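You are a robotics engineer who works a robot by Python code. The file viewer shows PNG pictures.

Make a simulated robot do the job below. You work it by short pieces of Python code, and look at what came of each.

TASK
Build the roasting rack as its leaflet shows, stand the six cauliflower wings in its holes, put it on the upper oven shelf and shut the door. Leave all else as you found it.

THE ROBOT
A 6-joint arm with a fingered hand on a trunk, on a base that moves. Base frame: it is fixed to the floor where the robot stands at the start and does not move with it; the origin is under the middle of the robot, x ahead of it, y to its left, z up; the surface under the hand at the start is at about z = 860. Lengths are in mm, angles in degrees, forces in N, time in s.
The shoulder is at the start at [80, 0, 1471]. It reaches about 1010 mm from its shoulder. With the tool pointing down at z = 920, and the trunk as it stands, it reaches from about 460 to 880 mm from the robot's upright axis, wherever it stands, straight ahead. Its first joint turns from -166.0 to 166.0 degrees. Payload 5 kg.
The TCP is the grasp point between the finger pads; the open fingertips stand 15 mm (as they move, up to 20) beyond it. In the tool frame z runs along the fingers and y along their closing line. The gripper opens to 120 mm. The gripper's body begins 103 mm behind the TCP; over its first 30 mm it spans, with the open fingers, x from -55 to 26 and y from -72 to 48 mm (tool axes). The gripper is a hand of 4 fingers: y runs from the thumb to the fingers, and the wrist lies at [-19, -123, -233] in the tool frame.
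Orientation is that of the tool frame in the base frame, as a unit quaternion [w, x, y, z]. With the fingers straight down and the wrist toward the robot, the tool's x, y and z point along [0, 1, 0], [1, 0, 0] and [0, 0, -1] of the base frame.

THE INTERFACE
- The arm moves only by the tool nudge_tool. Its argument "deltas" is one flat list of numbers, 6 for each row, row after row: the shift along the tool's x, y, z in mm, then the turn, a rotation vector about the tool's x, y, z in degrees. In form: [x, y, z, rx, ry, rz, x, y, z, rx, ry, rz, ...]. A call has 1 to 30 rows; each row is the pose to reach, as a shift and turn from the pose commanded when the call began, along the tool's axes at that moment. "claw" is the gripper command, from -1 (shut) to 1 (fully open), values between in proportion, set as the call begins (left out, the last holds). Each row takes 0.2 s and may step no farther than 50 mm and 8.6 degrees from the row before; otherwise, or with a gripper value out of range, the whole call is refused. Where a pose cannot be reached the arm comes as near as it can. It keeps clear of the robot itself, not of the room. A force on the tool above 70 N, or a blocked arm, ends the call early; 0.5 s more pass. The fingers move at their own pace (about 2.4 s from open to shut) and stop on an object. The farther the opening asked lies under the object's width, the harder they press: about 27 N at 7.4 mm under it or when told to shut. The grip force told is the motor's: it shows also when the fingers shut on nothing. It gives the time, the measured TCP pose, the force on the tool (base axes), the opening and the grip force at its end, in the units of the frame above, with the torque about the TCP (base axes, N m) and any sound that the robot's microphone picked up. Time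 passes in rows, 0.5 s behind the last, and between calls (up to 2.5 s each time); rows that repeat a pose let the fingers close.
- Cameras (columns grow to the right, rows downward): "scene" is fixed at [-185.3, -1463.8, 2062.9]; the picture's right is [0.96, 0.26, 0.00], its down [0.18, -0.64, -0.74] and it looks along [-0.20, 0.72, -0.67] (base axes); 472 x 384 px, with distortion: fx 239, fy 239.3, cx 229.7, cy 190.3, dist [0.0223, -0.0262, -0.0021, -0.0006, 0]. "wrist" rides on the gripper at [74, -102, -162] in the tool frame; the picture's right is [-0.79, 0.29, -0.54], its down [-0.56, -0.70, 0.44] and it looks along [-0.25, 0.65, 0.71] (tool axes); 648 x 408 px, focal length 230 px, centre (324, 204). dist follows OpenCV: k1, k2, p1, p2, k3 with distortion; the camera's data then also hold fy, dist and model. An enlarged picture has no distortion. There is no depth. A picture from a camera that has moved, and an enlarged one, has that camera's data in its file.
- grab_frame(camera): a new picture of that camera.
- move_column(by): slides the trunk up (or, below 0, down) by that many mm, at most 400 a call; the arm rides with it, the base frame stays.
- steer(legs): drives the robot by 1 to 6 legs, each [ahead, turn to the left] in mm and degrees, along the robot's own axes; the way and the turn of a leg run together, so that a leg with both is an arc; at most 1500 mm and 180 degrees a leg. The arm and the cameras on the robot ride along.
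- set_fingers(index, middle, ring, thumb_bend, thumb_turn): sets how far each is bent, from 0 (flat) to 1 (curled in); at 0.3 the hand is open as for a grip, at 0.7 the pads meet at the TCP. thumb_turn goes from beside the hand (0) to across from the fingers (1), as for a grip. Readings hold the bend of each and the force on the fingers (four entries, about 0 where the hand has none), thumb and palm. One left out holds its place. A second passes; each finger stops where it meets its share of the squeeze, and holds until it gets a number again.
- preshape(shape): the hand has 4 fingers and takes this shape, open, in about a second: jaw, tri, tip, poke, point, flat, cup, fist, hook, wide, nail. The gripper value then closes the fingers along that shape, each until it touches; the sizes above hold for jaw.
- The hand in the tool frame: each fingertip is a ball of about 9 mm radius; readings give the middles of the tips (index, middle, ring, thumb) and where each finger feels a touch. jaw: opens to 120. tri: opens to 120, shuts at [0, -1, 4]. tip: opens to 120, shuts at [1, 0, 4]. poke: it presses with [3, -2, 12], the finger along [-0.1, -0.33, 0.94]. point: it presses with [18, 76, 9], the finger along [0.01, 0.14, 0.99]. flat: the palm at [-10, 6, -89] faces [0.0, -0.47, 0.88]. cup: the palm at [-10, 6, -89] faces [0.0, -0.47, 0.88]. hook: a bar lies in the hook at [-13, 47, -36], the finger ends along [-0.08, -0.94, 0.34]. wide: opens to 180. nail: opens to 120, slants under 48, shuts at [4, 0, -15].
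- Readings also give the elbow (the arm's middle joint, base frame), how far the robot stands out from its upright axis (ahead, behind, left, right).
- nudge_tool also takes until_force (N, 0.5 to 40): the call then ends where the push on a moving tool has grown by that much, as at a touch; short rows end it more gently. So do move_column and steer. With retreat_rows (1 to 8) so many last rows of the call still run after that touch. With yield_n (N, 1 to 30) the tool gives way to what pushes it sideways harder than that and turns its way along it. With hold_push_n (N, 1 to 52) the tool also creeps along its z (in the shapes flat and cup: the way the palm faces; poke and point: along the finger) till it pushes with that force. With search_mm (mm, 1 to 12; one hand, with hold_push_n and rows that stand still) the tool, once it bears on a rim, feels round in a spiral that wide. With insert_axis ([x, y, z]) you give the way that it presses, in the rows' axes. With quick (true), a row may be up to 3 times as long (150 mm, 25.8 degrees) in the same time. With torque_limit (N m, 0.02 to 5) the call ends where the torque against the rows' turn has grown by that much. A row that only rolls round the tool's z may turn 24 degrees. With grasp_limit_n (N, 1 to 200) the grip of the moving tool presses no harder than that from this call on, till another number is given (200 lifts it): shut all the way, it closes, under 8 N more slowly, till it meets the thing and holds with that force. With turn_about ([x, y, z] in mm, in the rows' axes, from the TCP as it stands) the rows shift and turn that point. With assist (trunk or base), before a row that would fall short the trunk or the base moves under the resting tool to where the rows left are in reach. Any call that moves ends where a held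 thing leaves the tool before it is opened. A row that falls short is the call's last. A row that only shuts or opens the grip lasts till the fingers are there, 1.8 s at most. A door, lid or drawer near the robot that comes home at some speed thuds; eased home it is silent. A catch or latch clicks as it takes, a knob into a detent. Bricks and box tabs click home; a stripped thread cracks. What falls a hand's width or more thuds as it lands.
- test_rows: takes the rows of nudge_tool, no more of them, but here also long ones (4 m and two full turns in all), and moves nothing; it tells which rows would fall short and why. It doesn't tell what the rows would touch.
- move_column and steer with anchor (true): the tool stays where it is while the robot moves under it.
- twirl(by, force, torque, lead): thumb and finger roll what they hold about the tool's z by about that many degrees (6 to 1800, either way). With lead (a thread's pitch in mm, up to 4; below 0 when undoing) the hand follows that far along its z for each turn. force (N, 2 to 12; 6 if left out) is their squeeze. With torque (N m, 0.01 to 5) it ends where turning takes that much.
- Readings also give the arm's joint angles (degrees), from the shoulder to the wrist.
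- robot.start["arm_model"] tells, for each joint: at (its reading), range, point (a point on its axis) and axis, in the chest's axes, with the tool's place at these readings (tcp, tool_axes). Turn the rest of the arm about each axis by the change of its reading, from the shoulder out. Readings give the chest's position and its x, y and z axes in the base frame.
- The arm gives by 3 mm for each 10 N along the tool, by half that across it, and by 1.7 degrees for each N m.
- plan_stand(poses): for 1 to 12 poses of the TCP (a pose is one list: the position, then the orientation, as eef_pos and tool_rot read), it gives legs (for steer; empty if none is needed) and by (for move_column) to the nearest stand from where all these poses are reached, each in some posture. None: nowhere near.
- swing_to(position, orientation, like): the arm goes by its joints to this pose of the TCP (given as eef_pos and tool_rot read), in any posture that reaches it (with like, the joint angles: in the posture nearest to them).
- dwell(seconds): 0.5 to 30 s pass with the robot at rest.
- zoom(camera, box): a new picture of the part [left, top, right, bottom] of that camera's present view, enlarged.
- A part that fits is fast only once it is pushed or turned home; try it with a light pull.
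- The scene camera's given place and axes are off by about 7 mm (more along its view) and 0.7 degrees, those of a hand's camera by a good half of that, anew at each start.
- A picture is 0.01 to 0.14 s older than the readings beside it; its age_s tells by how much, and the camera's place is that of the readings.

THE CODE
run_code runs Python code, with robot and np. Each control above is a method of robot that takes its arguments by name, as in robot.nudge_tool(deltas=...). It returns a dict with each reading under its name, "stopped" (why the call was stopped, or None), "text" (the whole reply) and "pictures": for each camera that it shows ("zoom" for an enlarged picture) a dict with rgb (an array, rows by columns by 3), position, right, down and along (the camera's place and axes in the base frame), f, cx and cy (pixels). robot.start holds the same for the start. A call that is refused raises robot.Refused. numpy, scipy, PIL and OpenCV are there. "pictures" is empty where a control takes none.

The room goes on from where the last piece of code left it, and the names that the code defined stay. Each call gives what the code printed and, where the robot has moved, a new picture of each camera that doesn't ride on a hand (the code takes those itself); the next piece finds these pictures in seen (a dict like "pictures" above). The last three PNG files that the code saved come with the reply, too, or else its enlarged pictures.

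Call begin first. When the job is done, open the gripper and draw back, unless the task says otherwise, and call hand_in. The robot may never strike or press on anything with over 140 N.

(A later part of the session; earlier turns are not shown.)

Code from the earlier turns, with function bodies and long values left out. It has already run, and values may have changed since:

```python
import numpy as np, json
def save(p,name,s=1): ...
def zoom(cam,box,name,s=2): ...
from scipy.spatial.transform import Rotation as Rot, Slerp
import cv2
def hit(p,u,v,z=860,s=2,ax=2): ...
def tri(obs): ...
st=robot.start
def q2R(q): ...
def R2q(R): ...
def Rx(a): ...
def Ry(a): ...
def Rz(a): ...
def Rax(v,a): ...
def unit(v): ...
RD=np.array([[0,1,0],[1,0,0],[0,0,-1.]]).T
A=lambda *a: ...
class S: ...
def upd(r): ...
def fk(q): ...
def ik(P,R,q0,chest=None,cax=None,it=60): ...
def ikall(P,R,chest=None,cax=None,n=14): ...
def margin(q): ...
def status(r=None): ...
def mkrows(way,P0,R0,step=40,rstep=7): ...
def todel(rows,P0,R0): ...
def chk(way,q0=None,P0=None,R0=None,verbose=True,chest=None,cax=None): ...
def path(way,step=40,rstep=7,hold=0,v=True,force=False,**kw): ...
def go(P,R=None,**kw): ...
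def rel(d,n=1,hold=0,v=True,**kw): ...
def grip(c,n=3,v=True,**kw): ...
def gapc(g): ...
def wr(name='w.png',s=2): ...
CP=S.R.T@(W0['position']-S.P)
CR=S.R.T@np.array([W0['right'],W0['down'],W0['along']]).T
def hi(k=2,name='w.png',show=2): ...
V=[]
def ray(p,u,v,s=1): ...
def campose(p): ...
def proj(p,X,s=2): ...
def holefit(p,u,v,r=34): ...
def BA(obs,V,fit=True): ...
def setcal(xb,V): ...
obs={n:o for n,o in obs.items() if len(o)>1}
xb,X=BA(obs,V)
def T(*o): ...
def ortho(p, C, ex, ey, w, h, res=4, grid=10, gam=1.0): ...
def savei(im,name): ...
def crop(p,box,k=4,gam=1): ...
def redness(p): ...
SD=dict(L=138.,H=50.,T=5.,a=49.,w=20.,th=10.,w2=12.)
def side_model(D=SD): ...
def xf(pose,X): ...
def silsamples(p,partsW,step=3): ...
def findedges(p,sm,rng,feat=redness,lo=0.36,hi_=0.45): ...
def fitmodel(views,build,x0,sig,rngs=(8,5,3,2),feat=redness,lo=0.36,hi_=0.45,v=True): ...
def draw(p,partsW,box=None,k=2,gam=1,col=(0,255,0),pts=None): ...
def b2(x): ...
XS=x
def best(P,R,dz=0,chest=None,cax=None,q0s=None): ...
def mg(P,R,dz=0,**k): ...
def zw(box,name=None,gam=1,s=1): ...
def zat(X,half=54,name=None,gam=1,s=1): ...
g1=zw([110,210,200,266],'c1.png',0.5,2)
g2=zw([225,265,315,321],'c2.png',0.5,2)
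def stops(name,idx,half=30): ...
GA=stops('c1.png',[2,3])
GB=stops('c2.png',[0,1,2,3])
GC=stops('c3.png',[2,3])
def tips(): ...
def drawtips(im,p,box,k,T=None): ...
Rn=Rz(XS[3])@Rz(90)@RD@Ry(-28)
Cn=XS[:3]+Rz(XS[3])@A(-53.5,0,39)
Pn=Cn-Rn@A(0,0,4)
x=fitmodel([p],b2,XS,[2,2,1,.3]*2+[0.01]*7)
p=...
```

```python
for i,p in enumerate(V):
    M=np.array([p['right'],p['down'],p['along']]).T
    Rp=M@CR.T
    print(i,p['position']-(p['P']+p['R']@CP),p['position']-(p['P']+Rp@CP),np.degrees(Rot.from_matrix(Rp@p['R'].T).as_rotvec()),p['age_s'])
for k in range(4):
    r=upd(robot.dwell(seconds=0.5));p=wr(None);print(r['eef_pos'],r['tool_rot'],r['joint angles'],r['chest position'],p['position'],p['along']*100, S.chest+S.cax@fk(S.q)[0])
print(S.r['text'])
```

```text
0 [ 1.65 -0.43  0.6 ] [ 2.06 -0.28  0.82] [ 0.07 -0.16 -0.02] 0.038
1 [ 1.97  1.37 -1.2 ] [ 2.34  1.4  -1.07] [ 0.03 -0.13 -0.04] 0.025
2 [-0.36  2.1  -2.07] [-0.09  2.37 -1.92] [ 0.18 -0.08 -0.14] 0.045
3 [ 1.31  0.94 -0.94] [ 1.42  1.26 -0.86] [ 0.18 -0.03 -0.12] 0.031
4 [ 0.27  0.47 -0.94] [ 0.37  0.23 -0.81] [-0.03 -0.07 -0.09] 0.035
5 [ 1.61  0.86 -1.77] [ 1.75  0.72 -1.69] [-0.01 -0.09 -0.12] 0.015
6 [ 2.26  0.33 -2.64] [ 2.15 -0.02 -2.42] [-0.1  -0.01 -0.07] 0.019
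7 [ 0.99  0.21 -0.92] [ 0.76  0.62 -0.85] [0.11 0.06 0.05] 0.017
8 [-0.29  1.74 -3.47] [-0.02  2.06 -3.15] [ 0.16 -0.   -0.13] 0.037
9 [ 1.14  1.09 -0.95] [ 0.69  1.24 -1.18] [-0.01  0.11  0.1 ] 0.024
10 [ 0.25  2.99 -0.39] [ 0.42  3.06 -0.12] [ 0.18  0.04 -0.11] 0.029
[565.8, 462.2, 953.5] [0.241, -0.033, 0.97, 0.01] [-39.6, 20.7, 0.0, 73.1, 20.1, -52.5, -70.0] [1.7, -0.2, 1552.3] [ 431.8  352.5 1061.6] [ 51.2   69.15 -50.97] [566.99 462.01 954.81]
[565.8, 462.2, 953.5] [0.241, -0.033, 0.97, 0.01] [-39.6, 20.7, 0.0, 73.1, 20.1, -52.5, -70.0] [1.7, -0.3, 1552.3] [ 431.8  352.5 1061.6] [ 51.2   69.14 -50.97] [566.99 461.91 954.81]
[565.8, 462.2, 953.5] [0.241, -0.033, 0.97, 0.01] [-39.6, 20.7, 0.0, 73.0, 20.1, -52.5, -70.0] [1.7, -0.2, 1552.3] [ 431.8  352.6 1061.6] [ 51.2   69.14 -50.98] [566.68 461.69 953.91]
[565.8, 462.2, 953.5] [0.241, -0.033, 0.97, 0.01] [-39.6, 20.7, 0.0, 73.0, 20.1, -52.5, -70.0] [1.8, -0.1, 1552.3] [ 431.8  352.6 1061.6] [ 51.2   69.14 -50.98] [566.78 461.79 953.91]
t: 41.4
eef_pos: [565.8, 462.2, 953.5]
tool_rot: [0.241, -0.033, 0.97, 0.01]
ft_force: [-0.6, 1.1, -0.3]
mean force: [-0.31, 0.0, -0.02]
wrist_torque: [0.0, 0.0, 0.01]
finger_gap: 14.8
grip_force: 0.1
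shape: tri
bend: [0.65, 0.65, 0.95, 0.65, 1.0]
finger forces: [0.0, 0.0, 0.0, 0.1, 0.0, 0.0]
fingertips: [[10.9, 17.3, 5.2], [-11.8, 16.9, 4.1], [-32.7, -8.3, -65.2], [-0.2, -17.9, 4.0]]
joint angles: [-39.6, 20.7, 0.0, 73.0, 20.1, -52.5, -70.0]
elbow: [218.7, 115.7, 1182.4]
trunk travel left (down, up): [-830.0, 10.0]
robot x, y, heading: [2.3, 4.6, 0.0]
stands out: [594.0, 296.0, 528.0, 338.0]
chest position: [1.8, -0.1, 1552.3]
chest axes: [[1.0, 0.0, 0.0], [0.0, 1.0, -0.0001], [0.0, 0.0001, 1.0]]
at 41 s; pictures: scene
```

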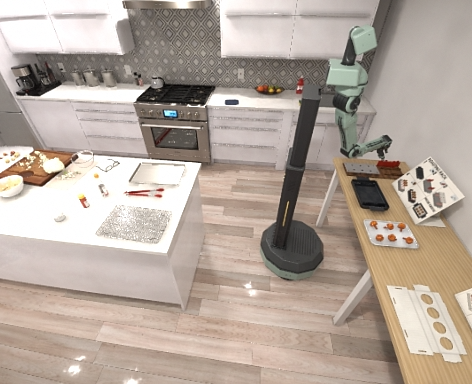

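```python
cps=np.array([p['R'].T@(p['position']-p['P']) for p in V]);print(cps.mean(0),cps.std(0))
CR=Rot.from_matrix([p['R'].T@np.array([p['right'],p['down'],p['along']]).T for p in V]).mean().as_matrix()
CP=(cps.mean(0)+A(74,-102,-162))/2
def fuse(p):
    if 'fused' in p: return p
    M=np.array([p['right'],p['down'],p['along']]).T
    Rm=Rot.from_matrix([M@CR.T,p['R']]).mean().as_matrix()
    Pm=(p['position']-Rm@CP+p['P'])/2
    if p.get('Pc') is not None and np.linalg.norm(p['Pc']-Pm)<3: Pm=(Pm*2+p['Pc']*1.5)/3.5
    M=Rm@CR;p['position']=Pm+Rm@CP;p['right'],p['down'],p['along']=M.T;p['P']=Pm;p['R']=Rm;p['fused']=1
    return p
for p in V+[g1,g2]+GA+GB+GC: p.pop('dP',None);fuse(p)
for n,c in {'h1':(547.7,307.6),'h2':(605.2,349.7),'h4':(513.8,350.5),'h6':(638.3,437.2)}.items(): obs[n][8]=c
for n,c in {'h1':(610,112.7),'h3':(684.7,209),'h4':(592.8,139.3),'h5':(637.3,193),'h6':(676.2,239.6)}.items(): obs[n][9]=c
def c15(u,v): return ((u+0.5)/1.5-0.5,(v+0.5)/1.5-0.5+200)
obs['h3'][10]=c15(484.5,396.5);obs['h2'][10]=c15(153.5,175.5);obs['h6'][10]=c15(218.5,708);obs['pB'][10]=c15(734,423)
obs['pA'][8]=(510,247);obs['pD'][8]=(422,329);obs['hA'][8]=(442,432);obs['hB'][8]=(551,497)
obs['h2'][6]=holefit(V[6],640,759,24);obs['h5'][6]=holefit(V[6],707,715,22)
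del obs['pC']
xb,X=BA(obs,V);setcal(xb,V)
for n in obs:
    for i,(u,v) in obs[n].items():
        e=proj(V[i],X[n],1)[0]-A(u,v)
        if np.linalg.norm(e)>1.5: print(n,i,e)
for n in X: print(n,X[n])
XS2=fitmodel(V[2:7]+[V[10]],b2,XS,[5]*4+[5]*4+[3,3,2,3,3,3,3]);print(XS2)
savei(drawtips(draw(V[10],b2(XS2),(450,380,750,640),4),V[10],(450,380),4,V[10]['P']+np.array([[11,17,4.8],[-11.2,16.7,4.2],[0,-17.5,4]])@V[10]['R'].T),'c1.png')
```

```text
[  74.42 -101.06 -161.42] [0.91 0.73 1.03]
t [ 1.19 -0.28 -2.3 ] r deg [ 0.3  -0.08 -0.2 ] sd [1.1  0.69 1.18] [0.09 0.09 0.08] rms 0.4988731562335424
[[ 0.08 -0.2  -0.03  0.32  0.03 -0.28  0.1  -0.06  0.31 -0.1  -0.13]
 [-0.25 -0.1   0.29  0.61 -0.4   0.07  0.19 -0.33  0.43 -0.   -0.41]
 [ 0.24 -0.27  0.39 -0.52 -0.25  0.14 -0.21  0.3   0.39  0.03 -0.26]] [[-0.01 -0.03  0.05  0.01 -0.01 -0.03  0.01 -0.    0.04  0.01 -0.03]
 [ 0.02 -0.01  0.   -0.   -0.01  0.   -0.02 -0.01  0.03  0.   -0.01]
 [ 0.01 -0.01 -0.02 -0.    0.02 -0.02  0.04 -0.01 -0.01 -0.    0.01]]
hB 3 [-1.64 -0.45]
pA [286.32 420.94 887.04]
pB [533.66 451.9  888.67]
pD [303.93 290.21 887.99]
h1 [350.95 394.54 888.13]
h2 [414.39 402.7  888.46]
h3 [477.78 411.3  887.93]
h4 [359.32 331.23 888.19]
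h5 [422.85 339.48 888.4 ]
h6 [486.26 347.81 888.14]
lA [631.61 250.8  864.47]
lB [ 690.99 -164.84  865.07]
lC [ 779.66  272.22 1124.6 ]
lD [ 838.26 -142.91 1124.5 ]
tc [807.26 608.05 858.55]
hA [368.26 237.34 887.79]
hB [455.32 250.17 887.44]
n 820 med 0.52
[620.36 467.01 872.19   3.97 658.72 492.35 861.37   8.39 137.87  49.6    4.45  45.85  17.37  12.33  13.16]
at 41 s; pictures: c1.png
```

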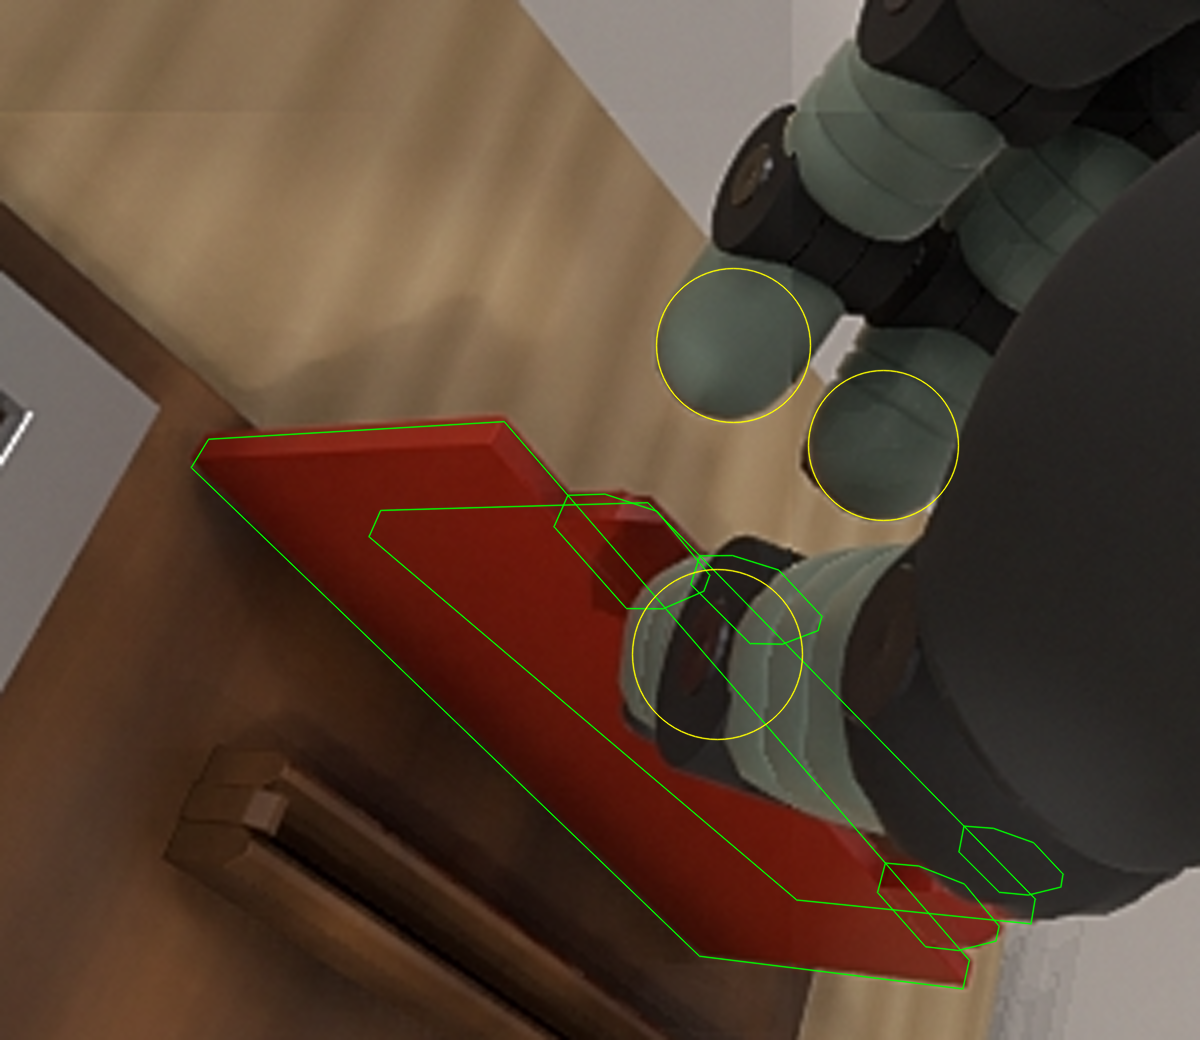

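```python
XS=XS2;SD.update(dict(zip(['L','H','T','a','w','th','w2'],XS[8:15])))
G=np.array([tri(o)[0] for o in ([(g1,460,379,2),(GB[0],318,233,1)],[(g2,692,446,2),(GB[1],966-648,222,1)],[(GA[0],328,203,1),(GC[0],318,241,1)],[(GA[1],985-648,207,1),(GB[3],958-648,637-408,1),(GC[1],974-648,226,1)])])
print(G)
S.Pc=V[10]['P']+V[10]['dP'];S.Rc=V[10]['R'].copy()
def resync(): S.Pc=S.P.copy();S.Rc=S.R.copy()
def send(rows,**kw):
    r=upd(robot.nudge_tool(deltas=todel(rows,S.Pc,S.Rc),**kw))
    P,R=rows[-1];e=S.P-P;er=Rot.from_matrix(S.R@R.T).as_rotvec();S.err=(e,np.degrees(er))
    if r['stopped'] or any(k in kw for k in('yield_n','hold_push_n','turn_about')) or np.linalg.norm(e)>15: resync()
    elif np.linalg.norm(S.F-S.F0)<3.5 and np.linalg.norm(e)<4 and np.linalg.norm(todel(rows[-1:],S.Pc,S.Rc))>1.5 and S.learn:
        S.Pc=P+0.2*e;S.Rc=Rot.from_rotvec(0.2*er).as_matrix()@R
    else: S.Pc=P.copy();S.Rc=R.copy()
    return r
S.F0=np.zeros(3);S.learn=True
def status(r=None):
    r=r or S.r
    ex={k:r[k] for k in r if k not in st and k not in('joints allow a turn about the tool\'s z of',)}
    print('t',r['t'],'P',S.P,'err',*getattr(S,'err',''),'F',S.F,'T',r['wrist_torque'],'gap',r['finger_gap'],'grip',r['grip_force'],'q',S.q.round(0),'stop',r['stopped'],ex)
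def path(way,step=40,rstep=7,hold=0,v=True,force=False,**kw):
    way=[(np.array(P,float),S.Rc if R is None else R) for P,R in way]
    w=chk(way,verbose=False)
    if w[0]>8 and not force: raise Exception('unreachable %s'%(w,))
    rows=mkrows(way,S.Pc,S.Rc,step,rstep); rows+= [rows[-1]]*hold
    while rows:
        ch=rows[:30]
        for k,(P,R) in enumerate(ch):
            if np.degrees(Rot.from_matrix(S.Rc.T@R).magnitude())>150: ch=ch[:k];break
        rows=rows[len(ch):]
        r=send(ch,**kw)
        if r['stopped']: break
    if v: status()
    return r
def rel(d,**kw): return path([(S.Pc+np.array(d,float),S.Rc)],**kw)
def grip(c,n=1,v=True,**kw):
    r=send([(S.Pc,S.Rc)]*n,claw=float(c),**kw)
    if v: status()
    return r
def col(by,**kw):
    r=upd(robot.move_column(by=float(by),**kw))
    if r['stopped']: resync()
    elif not kw.get('anchor'): S.Pc=S.Pc+A(0,0,by)
    if np.linalg.norm(S.Pc-S.P)>4: resync()
    status();return r
def tag(p):
    p=dict(p);p['P']=S.P.copy();p['R']=S.R.copy();p['Pc']=S.Pc.copy();return fuse(p)
def zw(box,name=None,gam=1,s=1):
    p=tag(robot.zoom(camera='wrist',box=[int(b) for b in box])['pictures']['zoom'])
    if name: savei(crop(p,(0,0,648,408),s,gam),name)
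    return p
def wr(name='w.png',s=2):
    p=tag(robot.grab_frame(camera='wrist')['pictures']['wrist'])
    if name: save(p,name,s)
    return p
def hi(k=2,name='w.png',show=2,box=(0,0,648,408)):
    W,H=648,408;w,h=(box[2]-box[0])//k,(box[3]-box[1])//k;out=np.zeros((H*k,W*k,3),np.uint8)
    for i in range(k):
        for j in range(k):
            p=robot.zoom(camera='wrist',box=[box[0]+j*w,box[1]+i*h,box[0]+(j+1)*w,box[1]+(i+1)*h])['pictures']['zoom']
            if i==0 and j==0: p0=dict(p)
            out[i*H:(i+1)*H,j*W:(j+1)*W]=p['rgb']
    p0['rgb']=out;p0=tag(p0)
    if name: save(p0,name,show/k)
    return p0
Cn=XS[:3]+Rz(XS[3])@A(-53.5,0,38.5)
Pn=Cn-Rn@A(0,0,4)
go(Pn+A(0,0,28),Rn)
go(Pn,Rn,step=6,hold=1,until_force=3)
p=zw([216,170,432,306]);print(S.r['finger forces'])
x=fitmodel([p],b2,XS,[2,2,1,.3]*2+[0.01]*7);print((x-XS)[:4])
savei(drawtips(draw(p,b2(XS)[:3]),p,(0,0),2),'c1.png')
```

```text
[[380.13 -55.59 884.92]
 [525.05 -34.38 884.23]
 [349.17 158.41 882.37]
 [494.38 179.77 882.66]]
t 42.0 P [564.7 463.1 942.8] err [-0.41 -0.07  0.58] [-0.25  0.09 -0.15] F [-1.2 -0.5  0.5] T [0.02, 0.0, 0.0] gap 14.8 grip 0.0 q [-40.  21.   0.  71.  20. -51. -70.] stop None {}
t 43.5 P [565.  464.1 912.8] err [-0.11  0.93 -1.42] [-0.25  0.09 -0.15] F [-0.2 -0.2  0.2] T [-0.02, 0.0, -0.01] gap 14.8 grip 0.1 q [-40.  22.   0.  65.  22. -46. -73.] stop None {}
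[0.0, 0.1, 0.1, 0.1, 0.0, 0.0]
n 78 med 0.18
[-0.32  1.56 -0.11 -0.03]
at 44 s; pictures: scene, c1.png
```

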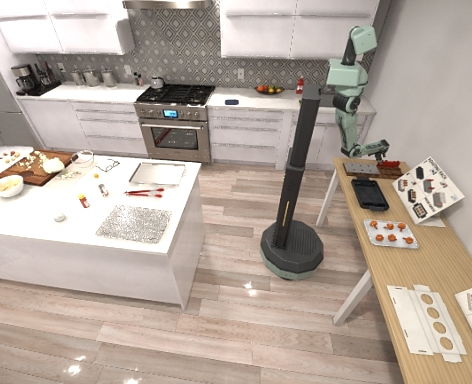

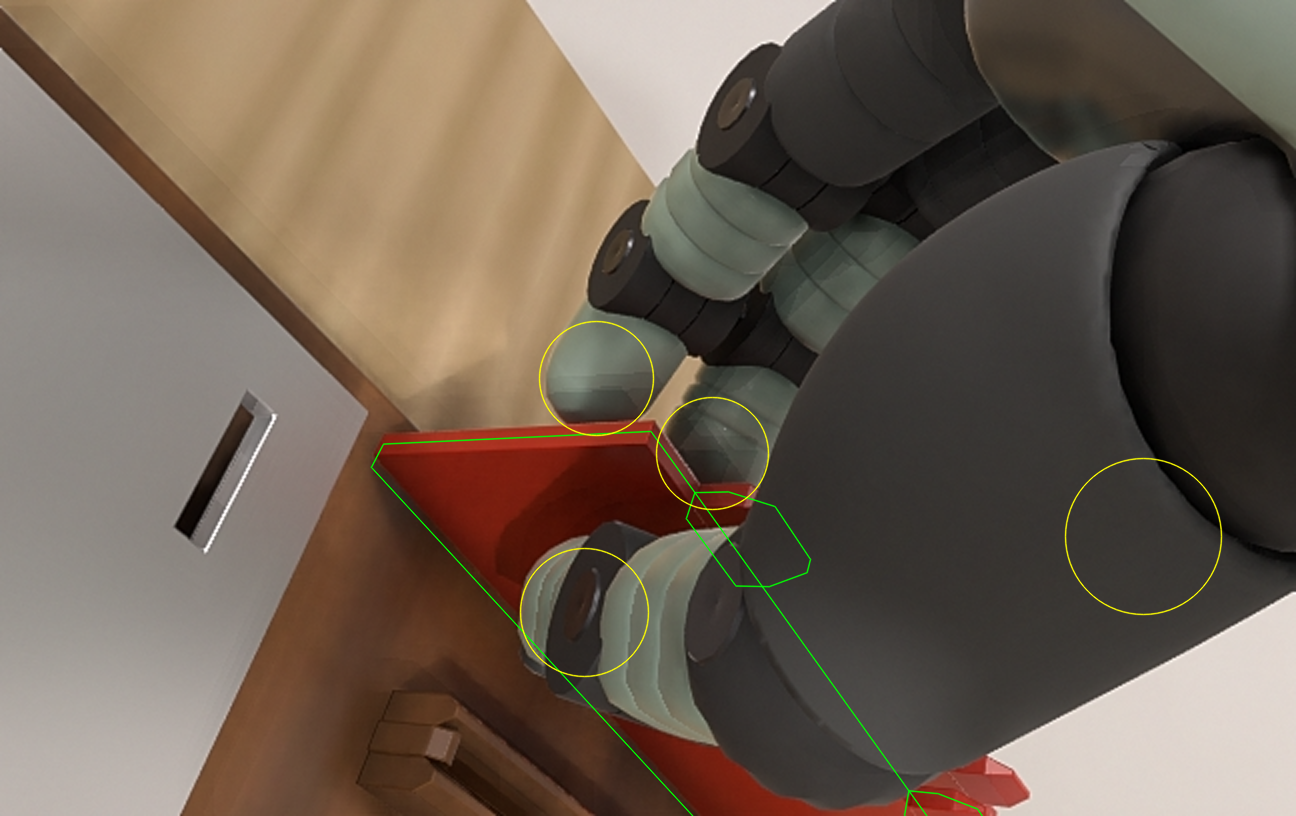

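```python
S.learn=False
rel([0,0.8,0],v=False)
grip(gapc(8))
grip(-1,n=2)
print(S.r['finger forces'],S.r['fingertips'])
p=hi(2,None,box=(162,150,486,354))
savei(draw(p,b2(XS)[:3],k=1),'c1.png')
z=zoom('scene',[370,150,410,182],'z1.png',2)
```

```text
t 45.0 P [564.  462.1 913.1] err [-1.09 -2.06 -0.84] [-0.2   0.07 -0.12] F [ 0.   0.4 -1.1] T [-0.01, -0.01, 0.03] gap 9.3 grip 10.6 q [-40.  22.   0.  65.  22. -46. -73.] stop None {'mean force': [0.02, -0.14, 0.09], 'touch': [[11.1, 4.5, 3.1], [-11.1, 4.0, 2.9], None, [0.4, 0.3, 2.1]]}
t 45.9 P [564.  462.1 913.1] err [-1.09 -2.06 -0.84] [-0.2   0.07 -0.12] F [-0.7 -0.3  0.7] T [-0.05, 0.01, 0.0] gap 6.0 grip 27.4 q [-40.  22.   0.  65.  22. -46. -73.] stop None {'mean force': [-0.12, 0.15, -0.11], 'touch': [[10.8, 4.4, 2.7], [-11.7, 4.1, 3.1], None, [-0.3, -0.5, 1.7]]}
[10.8, 9.6, 0.0, 0.1, 20.4, 0.0] [[10.2, 10.1, 4.1], [-11.8, 11.0, 2.4], [-33.6, -6.4, -76.2], [0.6, -6.4, 1.1]]
at 46 s; pictures: scene, c1.png, z1.png
```

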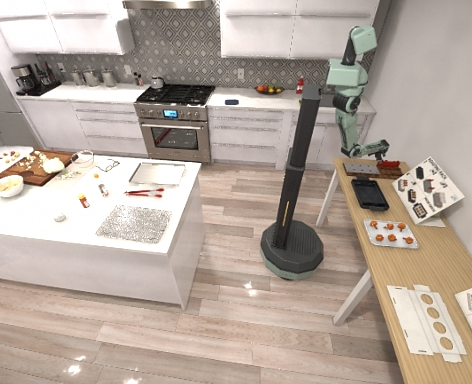

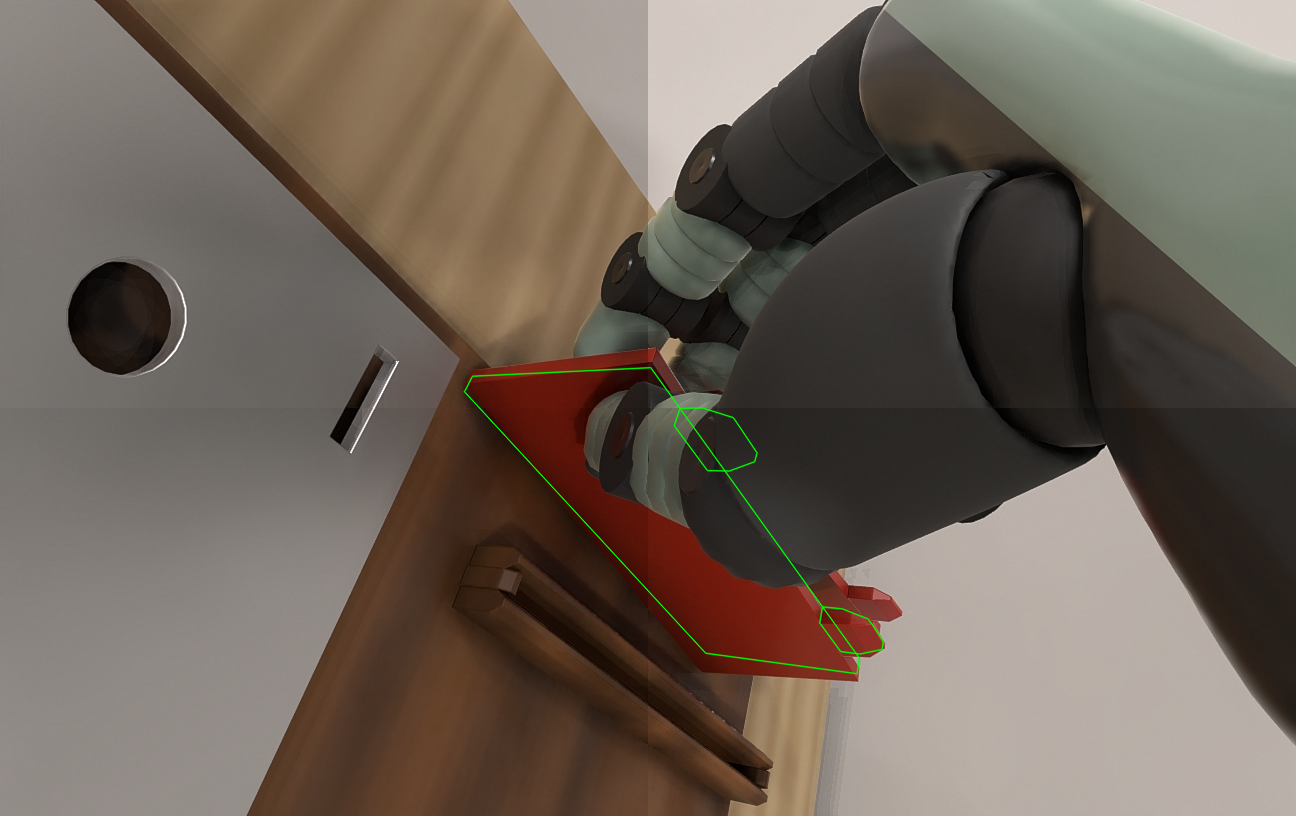

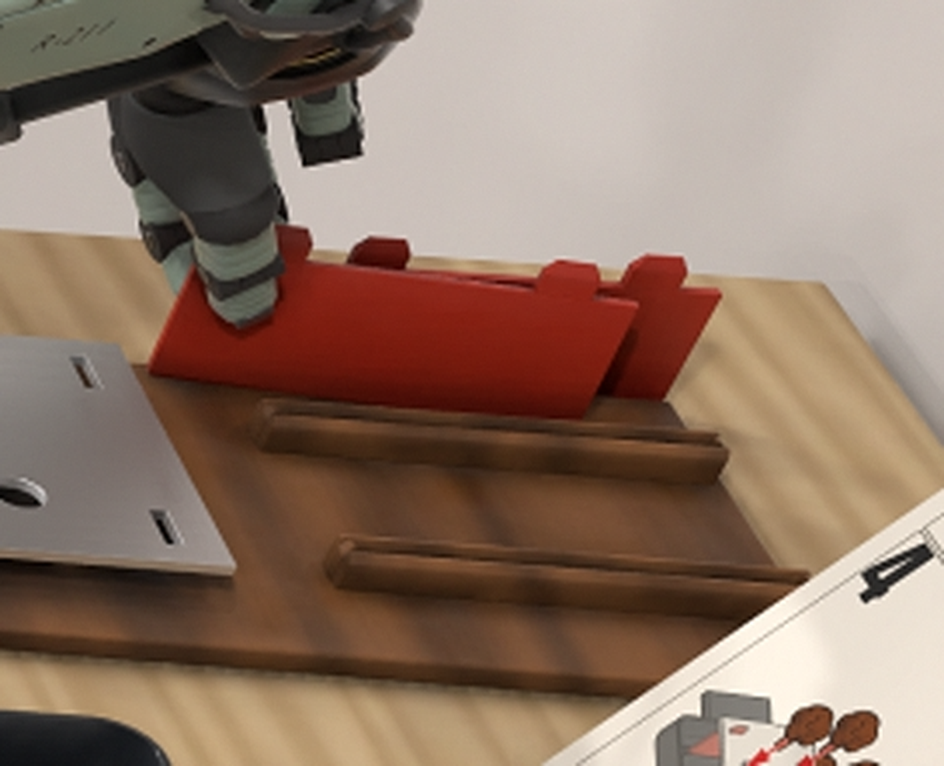

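```python
rel([0,-2,16],step=6)
rel([0,-15,60],step=15,hold=2)
def toolview(p):
    q=dict(p);q.pop('dP',None);q['position']=CP.copy();q['right'],q['down'],q['along']=CR.T;return q
def mk6(x,R0): return np.array(x[:3]),R0@Rot.from_rotvec(np.radians(x[3:6])).as_matrix()
def inhand(p,t0,R0,model,sig=(3,3,3,4,4,4),rngs=(12,8,5,3,2),**kw):
    pv=toolview(p)
    def b(x):
        t,R=mk6(x,R0);return [q@R.T+t for q in model]
    x=fitmodel([pv],b,np.r_[t0,0,0,0],sig,rngs,**kw)
    return mk6(x,R0)+(pv,b(x))
t0=Rn.T@(XS[:3]-Pn);R0=Rn.T@Rz(XS[3])
p=hi(2,None,box=(162,150,486,354))
tH,RH,pv,parts=inhand(p,t0,R0,side_model())
print(t0,tH,np.degrees(Rot.from_matrix(R0.T@RH).as_rotvec()))
print('pinch in plate frame',RH.T@(A(0,2,2.3)-tH))
savei(draw(pv,parts,(400,280,960,760),2),'c1.png')
```

```text
t 47.0 P [564.7 461.  929.7] err [-0.39 -1.16 -0.24] [-0.11 -0.18  0.02] F [-0.3  0.1 -0.4] T [-0.02, 0.03, 0.01] gap 5.9 grip 27.4 q [-40.  21.   0.  69.  21. -49. -72.] stop None {'touch': [[10.1, 3.7, 2.4], [-11.3, 3.8, 3.3], None, [0.0, 0.8, 2.1]]}
t 48.7 P [564.8 447.  989.6] err [-0.29 -0.16 -0.34] [-0.11 -0.18  0.02] F [ 0.9  0.5 -0.8] T [0.02, 0.08, -0.02] gap 5.9 grip 26.9 q [-38.  19.   0.  82.  19. -60. -69.] stop None {'mean force': [-0.3, -0.19, -0.83], 'touch': [[9.9, 4.2, 3.3], [-12.4, 4.7, 3.0], None, [0.6, 0.4, 2.2]]}
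n 73 med 0.17
[-29.16  -0.01  63.11] [-26.67  -3.79  60.97] [-3.12  1.17 -2.82]
pinch in plate frame [-52.05   1.11  38.42]
at 49 s; pictures: scene, c1.png
```

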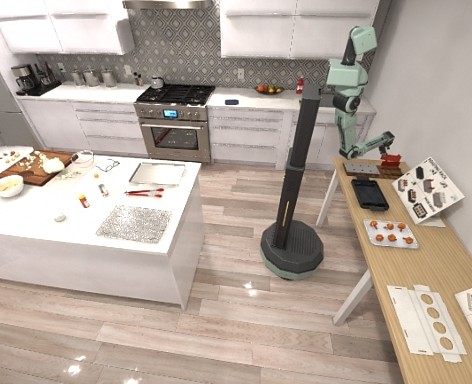

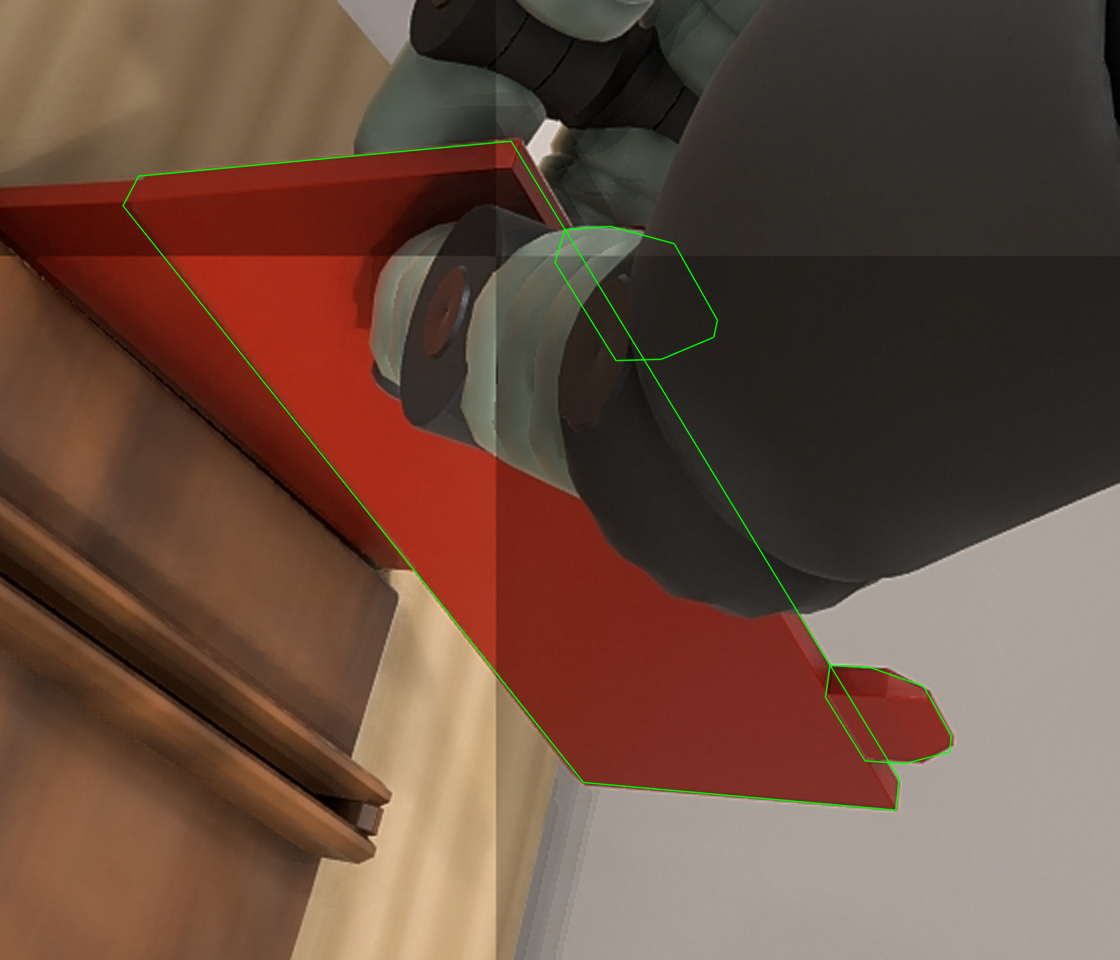

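```python
def handfor(t,R,tH,RH):
    Rt=R@RH.T;return np.array(t)-Rt@tH,Rt
GP=(G[2]+G[3])/2;GM=(G[0]+G[1])/2;GP[2]=GM[2]=884.3
Rg=Rz(8.3)
P1,R1=handfor(GP+A(0,0,55),Rg,tH,RH);P2,R2=handfor(GP+A(0,0,12),Rg,tH,RH)
print(P2,chk([(P1,R1),(P2,R2),(P2-A(0,0,35),R2)]))
path([(A(480,380,1000),S.Rc),(P1,R1),(P2,R2)],step=25,hold=1)
p=hi(2,None,box=(162,150,486,354))
tH,RH,pv,parts=inhand(p,tH,RH,side_model(),sig=(2,2,2,2,2,2))
print(tH,'pinch',RH.T@(A(0,2,2.3)-tH))
print('plate',p['P']+p['R']@tH-GP,np.degrees(Rot.from_matrix(Rg.T@p['R']@RH).as_rotvec()))
def groove(C,R=None):
    R=Rg if R is None else R
    return [C+np.array([[-74.5,s*4.7,0],[74.5,s*4.7,0]])@R.T for s in(-1,1)]+[C+np.array([[s*72.8,-2.7,0],[s*72.8,2.7,0]])@R.T for s in(-1,1)]
savei(draw(p,[q@p['R'].T+p['P'] for q in parts]+groove(GP),(330,280,970,816),2,0.6),'c1.png')
```

```text
chk err 0.1 margin 24 jump 8 [  -2.69  -22.34    0.    109.8    46.69  -71.28 -116.93]
[369.42 160.39 936.61] (0.05032776225666622, 23.757045946572404, np.float64(7.868602361167999), array([  -2.69,  -22.34,    0.  ,  109.8 ,   46.69,  -71.28, -116.93]))
t 51.5 P [418.3 258.4 988.4] err [48.88 98.01 51.79] [-1.27  0.1  -2.74] F [-0.3  0.4 -0.4] T [-0.03, 0.0, -0.01] gap 0.0 grip 9.2 q [-24. -13.   0. 118.  32. -70. -86.] stop stopped in row 12: the held thing left the tool; the commanded pose is now the measured one {'stopped in row 12': 'the held thing left the tool; the commanded pose is now the measured one'}
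Traceback (most recent call last):
  File "code29", line 9, in <module>
    tH,RH,pv,parts=inhand(p,tH,RH,side_model(),sig=(2,2,2,2,2,2))
                   ~~~~~~^^^^^^^^^^^^^^^^^^^^^^^^^^^^^^^^^^^^^^^^
  File "code28", line 10, in inhand
    x=fitmodel([pv],b,np.r_[t0,0,0,0],sig,rngs,**kw)
  File "code14", line 55, in fitmodel
    s=least_squares(f,(x-x0)/sig,loss='soft_l1',f_scale=0.7);x=x0+s.x*sig
  File "code14", line 54, in f
    return np.r_[np.concatenate(res),y]
                 ~~~~~~~~~~~~~~^^^^^
ValueError: need at least one array to concatenate
at 52 s; pictures: scene, 146_zoom.png, 147_zoom.png, 148_zoom.png
```

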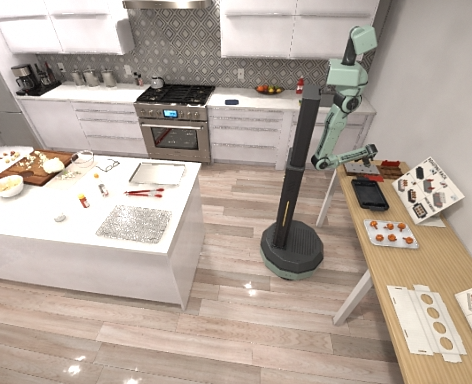

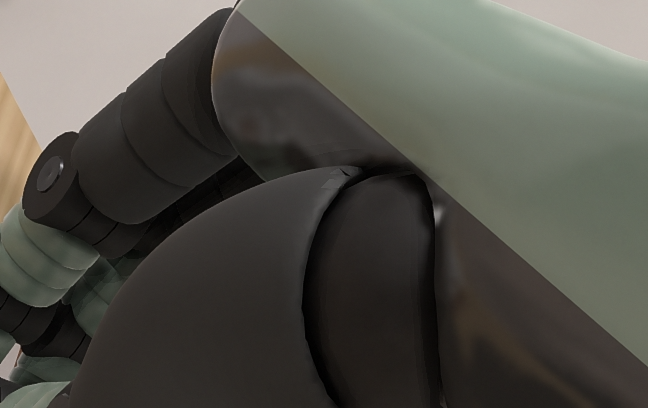

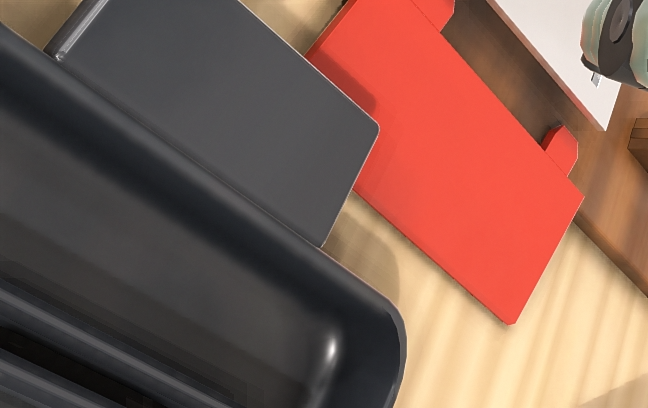

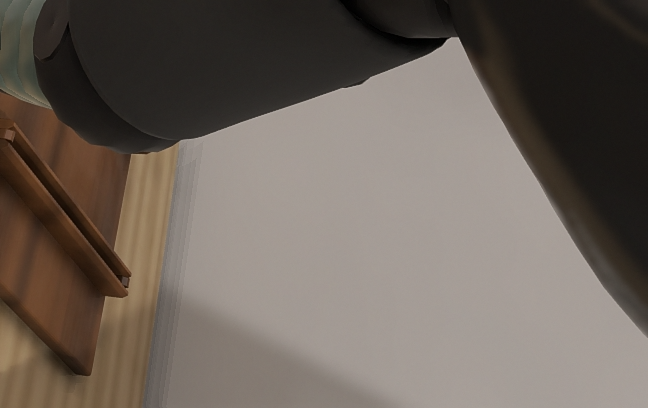

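```python
print(S.r['text'])
S.learn=True
F1=hi(2,'w0.png')
go(A(500,200,1000),Rz(8)@Ry(10)@RD,claw=0.0,hold=1)
F2=hi(2,'w1.png')
z=zoom('scene',[345,155,400,195],'z1.png',2)
```

```text
t: 51.5
eef_pos: [418.3, 258.4, 988.4]
tool_rot: [0.248, -0.067, 0.966, 0.034]
ft_force: [-0.3, 0.4, -0.4]
wrist_torque: [-0.03, 0.0, -0.01]
finger_gap: 0.0
grip_force: 9.2
shape: tri
bend: [0.7, 0.7, 0.95, 0.7, 1.0]
finger forces: [0.0, 0.0, 0.0, 0.1, 0.0, 0.0]
fingertips: [[10.5, 8.7, 4.4], [-11.1, 7.5, 4.6], [-33.6, -7.6, -64.9], [0.0, -6.2, 3.6]]
joint angles: [-23.5, -12.7, 0.0, 118.0, 32.4, -70.2, -85.9]
elbow: [30.0, -20.4, 1146.6]
joints allow a turn about the tool's z of: [10.0, -70.0]
trunk travel left (down, up): [-831.0, 9.0]
robot x, y, heading: [2.3, 4.6, 0.0]
stands out: [444.0, 296.0, 338.0, 338.0]
chest position: [1.6, 1.4, 1550.4]
chest axes: [[1.0, 0.0, -0.0014], [0.0, 1.0, -0.0011], [0.0014, 0.0011, 1.0]]
stopped in row 12: the held thing left the tool; the commanded pose is now the measured one
t 54.7 P [ 499.5  198.5 1000.1] err [-0.5 -1.5  0.1] [ 0.02 -0.08 -0.35] F [-0.4 -0.1  0.1] T [0.0, -0.03, 0.0] gap 57.9 grip 0.0 q [-26.   2.   0. 112.  -8. -88.  17.] stop None {}
at 55 s; pictures: scene, w0.png, w1.png, z1.png
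```

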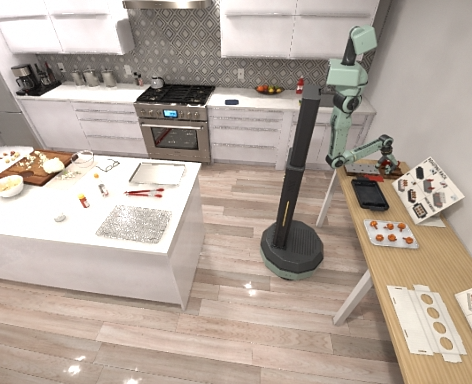

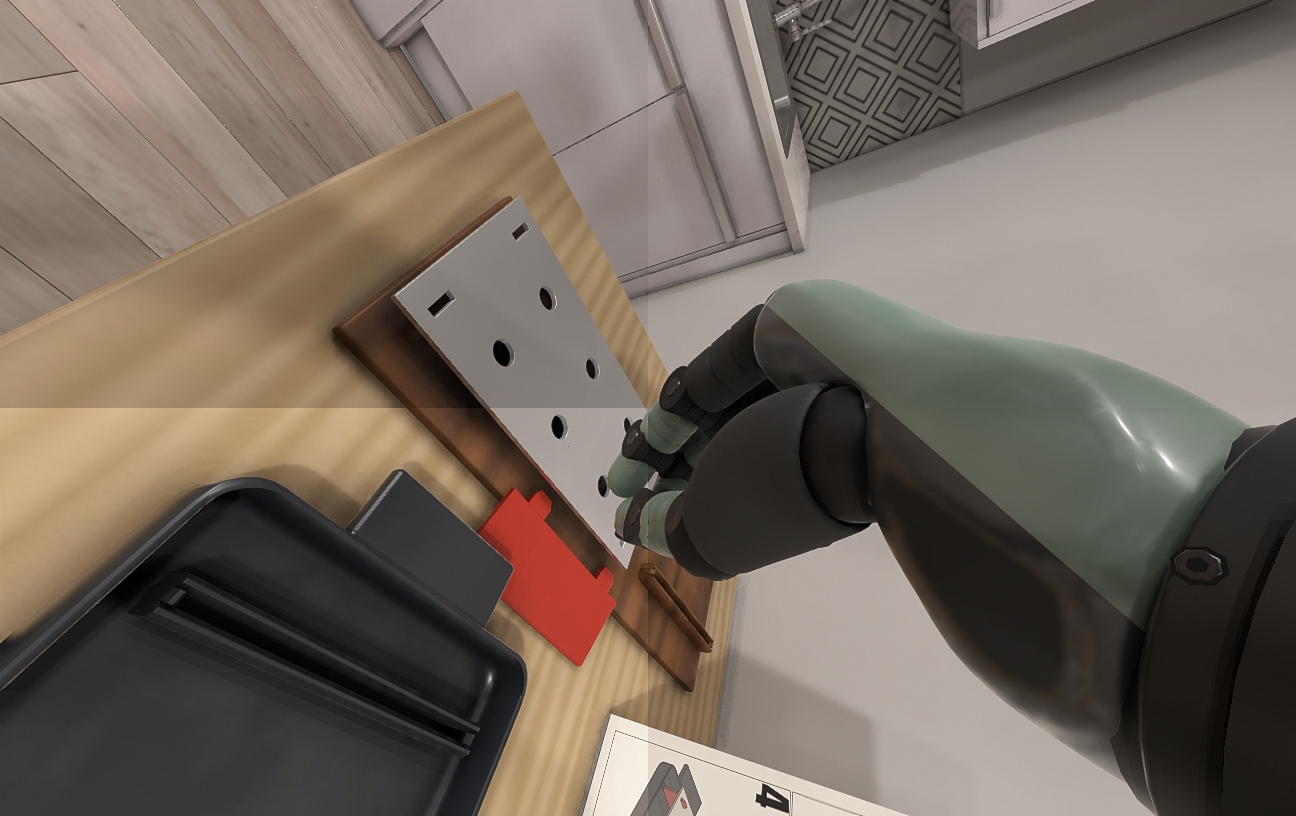

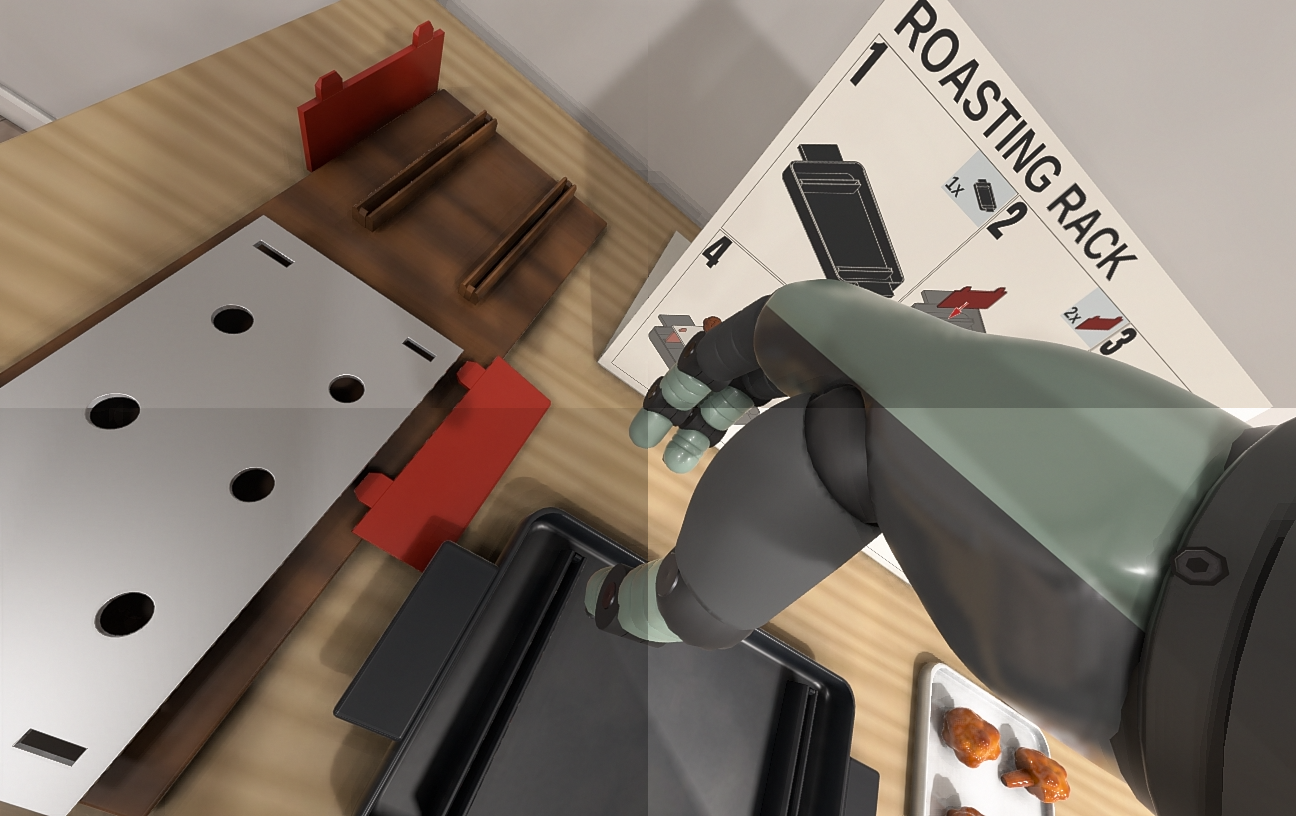

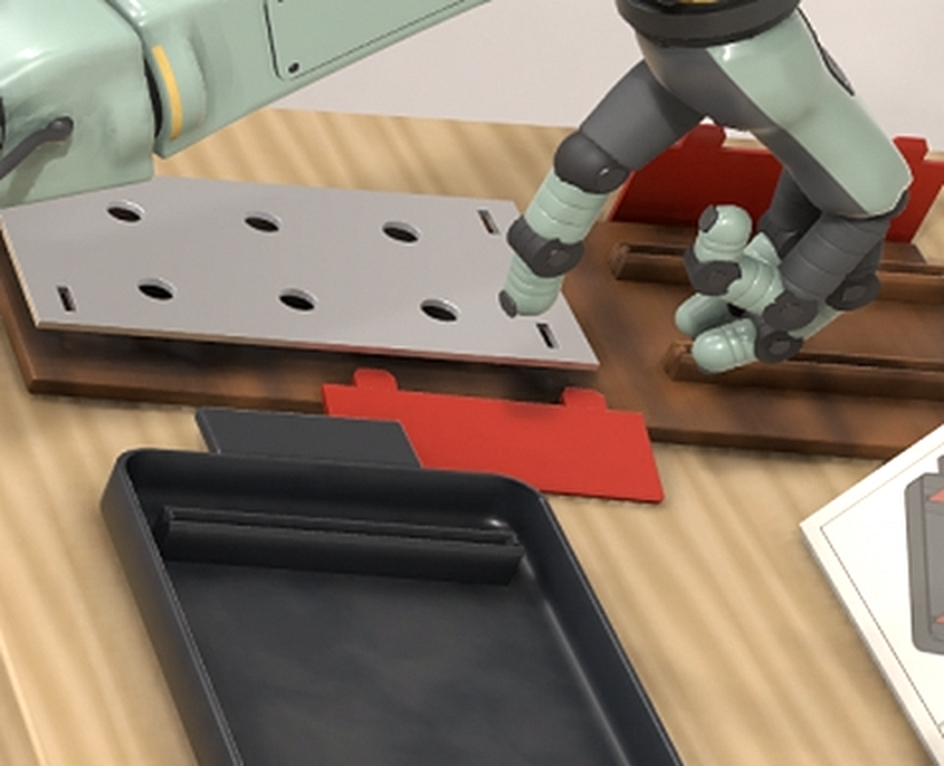

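```python
XF=XS[4:8].copy()
Rf=Rz(XF[3]+90)@RD@Ry(-25)
Cf=XF[:3]+Rz(XF[3])@A(0,0,33)
Pf=Cf-Rf@A(0,1.5,3)
go(A(560,380,1080),Rz(60)@RD@Ry(-15),claw=gapc(20))
col(-80)
print(chk([(Pf+A(0,0,60),Rf),(Pf,Rf)]))
go(Pf+A(0,0,50),Rf,hold=1)
def b1(x): return [q@Rz(x[3]).T+x[:3] for q in side_model()]
p=hi(2,None,box=(162,150,486,354))
x=fitmodel([p],b1,XF,[2,2,1,.3]);print(x-XF)
savei(drawtips(draw(p,b1(XF),k=1),p,(0,0),1),'c1.png')
```

```text
t 57.0 P [ 559.   378.9 1080.5] err [-1.  -1.1  0.5] [-0.34 -0.26  0.03] F [ 0.2  0.3 -0.5] T [-0.01, -0.02, 0.0] gap 19.1 grip 0.1 q [-38.  18.   0. 101.   2. -80. -27.] stop None {}
t 58.5 P [ 559.3  378.7 1000.8] err [-1.  -1.1  0.5] [-0.34 -0.26  0.03] F [0.  0.9 0.3] T [-0.01, 0.0, -0.02] gap 19.4 grip 0.0 q [-38.  18.   0. 101.   2. -80. -27.] stop None {}
chk err 0.0 margin 39 jump 10 [-34.76  39.99   0.    45.15  30.05 -51.02 -84.07]
(0.03407014530335935, 38.716968466391194, np.float64(10.175606728661393), array([-34.76,  39.99,   0.  ,  45.15,  30.05, -51.02, -84.07]))
t 60.5 P [657.3 490.4 948.3] err [-0.39 -0.28  1.21] [ 0.14  0.   -0.02] F [ 0.8  0.5 -1.2] T [0.0, -0.02, 0.01] gap 19.4 grip 0.0 q [-35.  38.   0.  57.  27. -60. -79.] stop None {}
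n 77 med 0.56
[-0.32 -0.27  1.29 -0.61]
at 61 s; pictures: scene, c1.png
```

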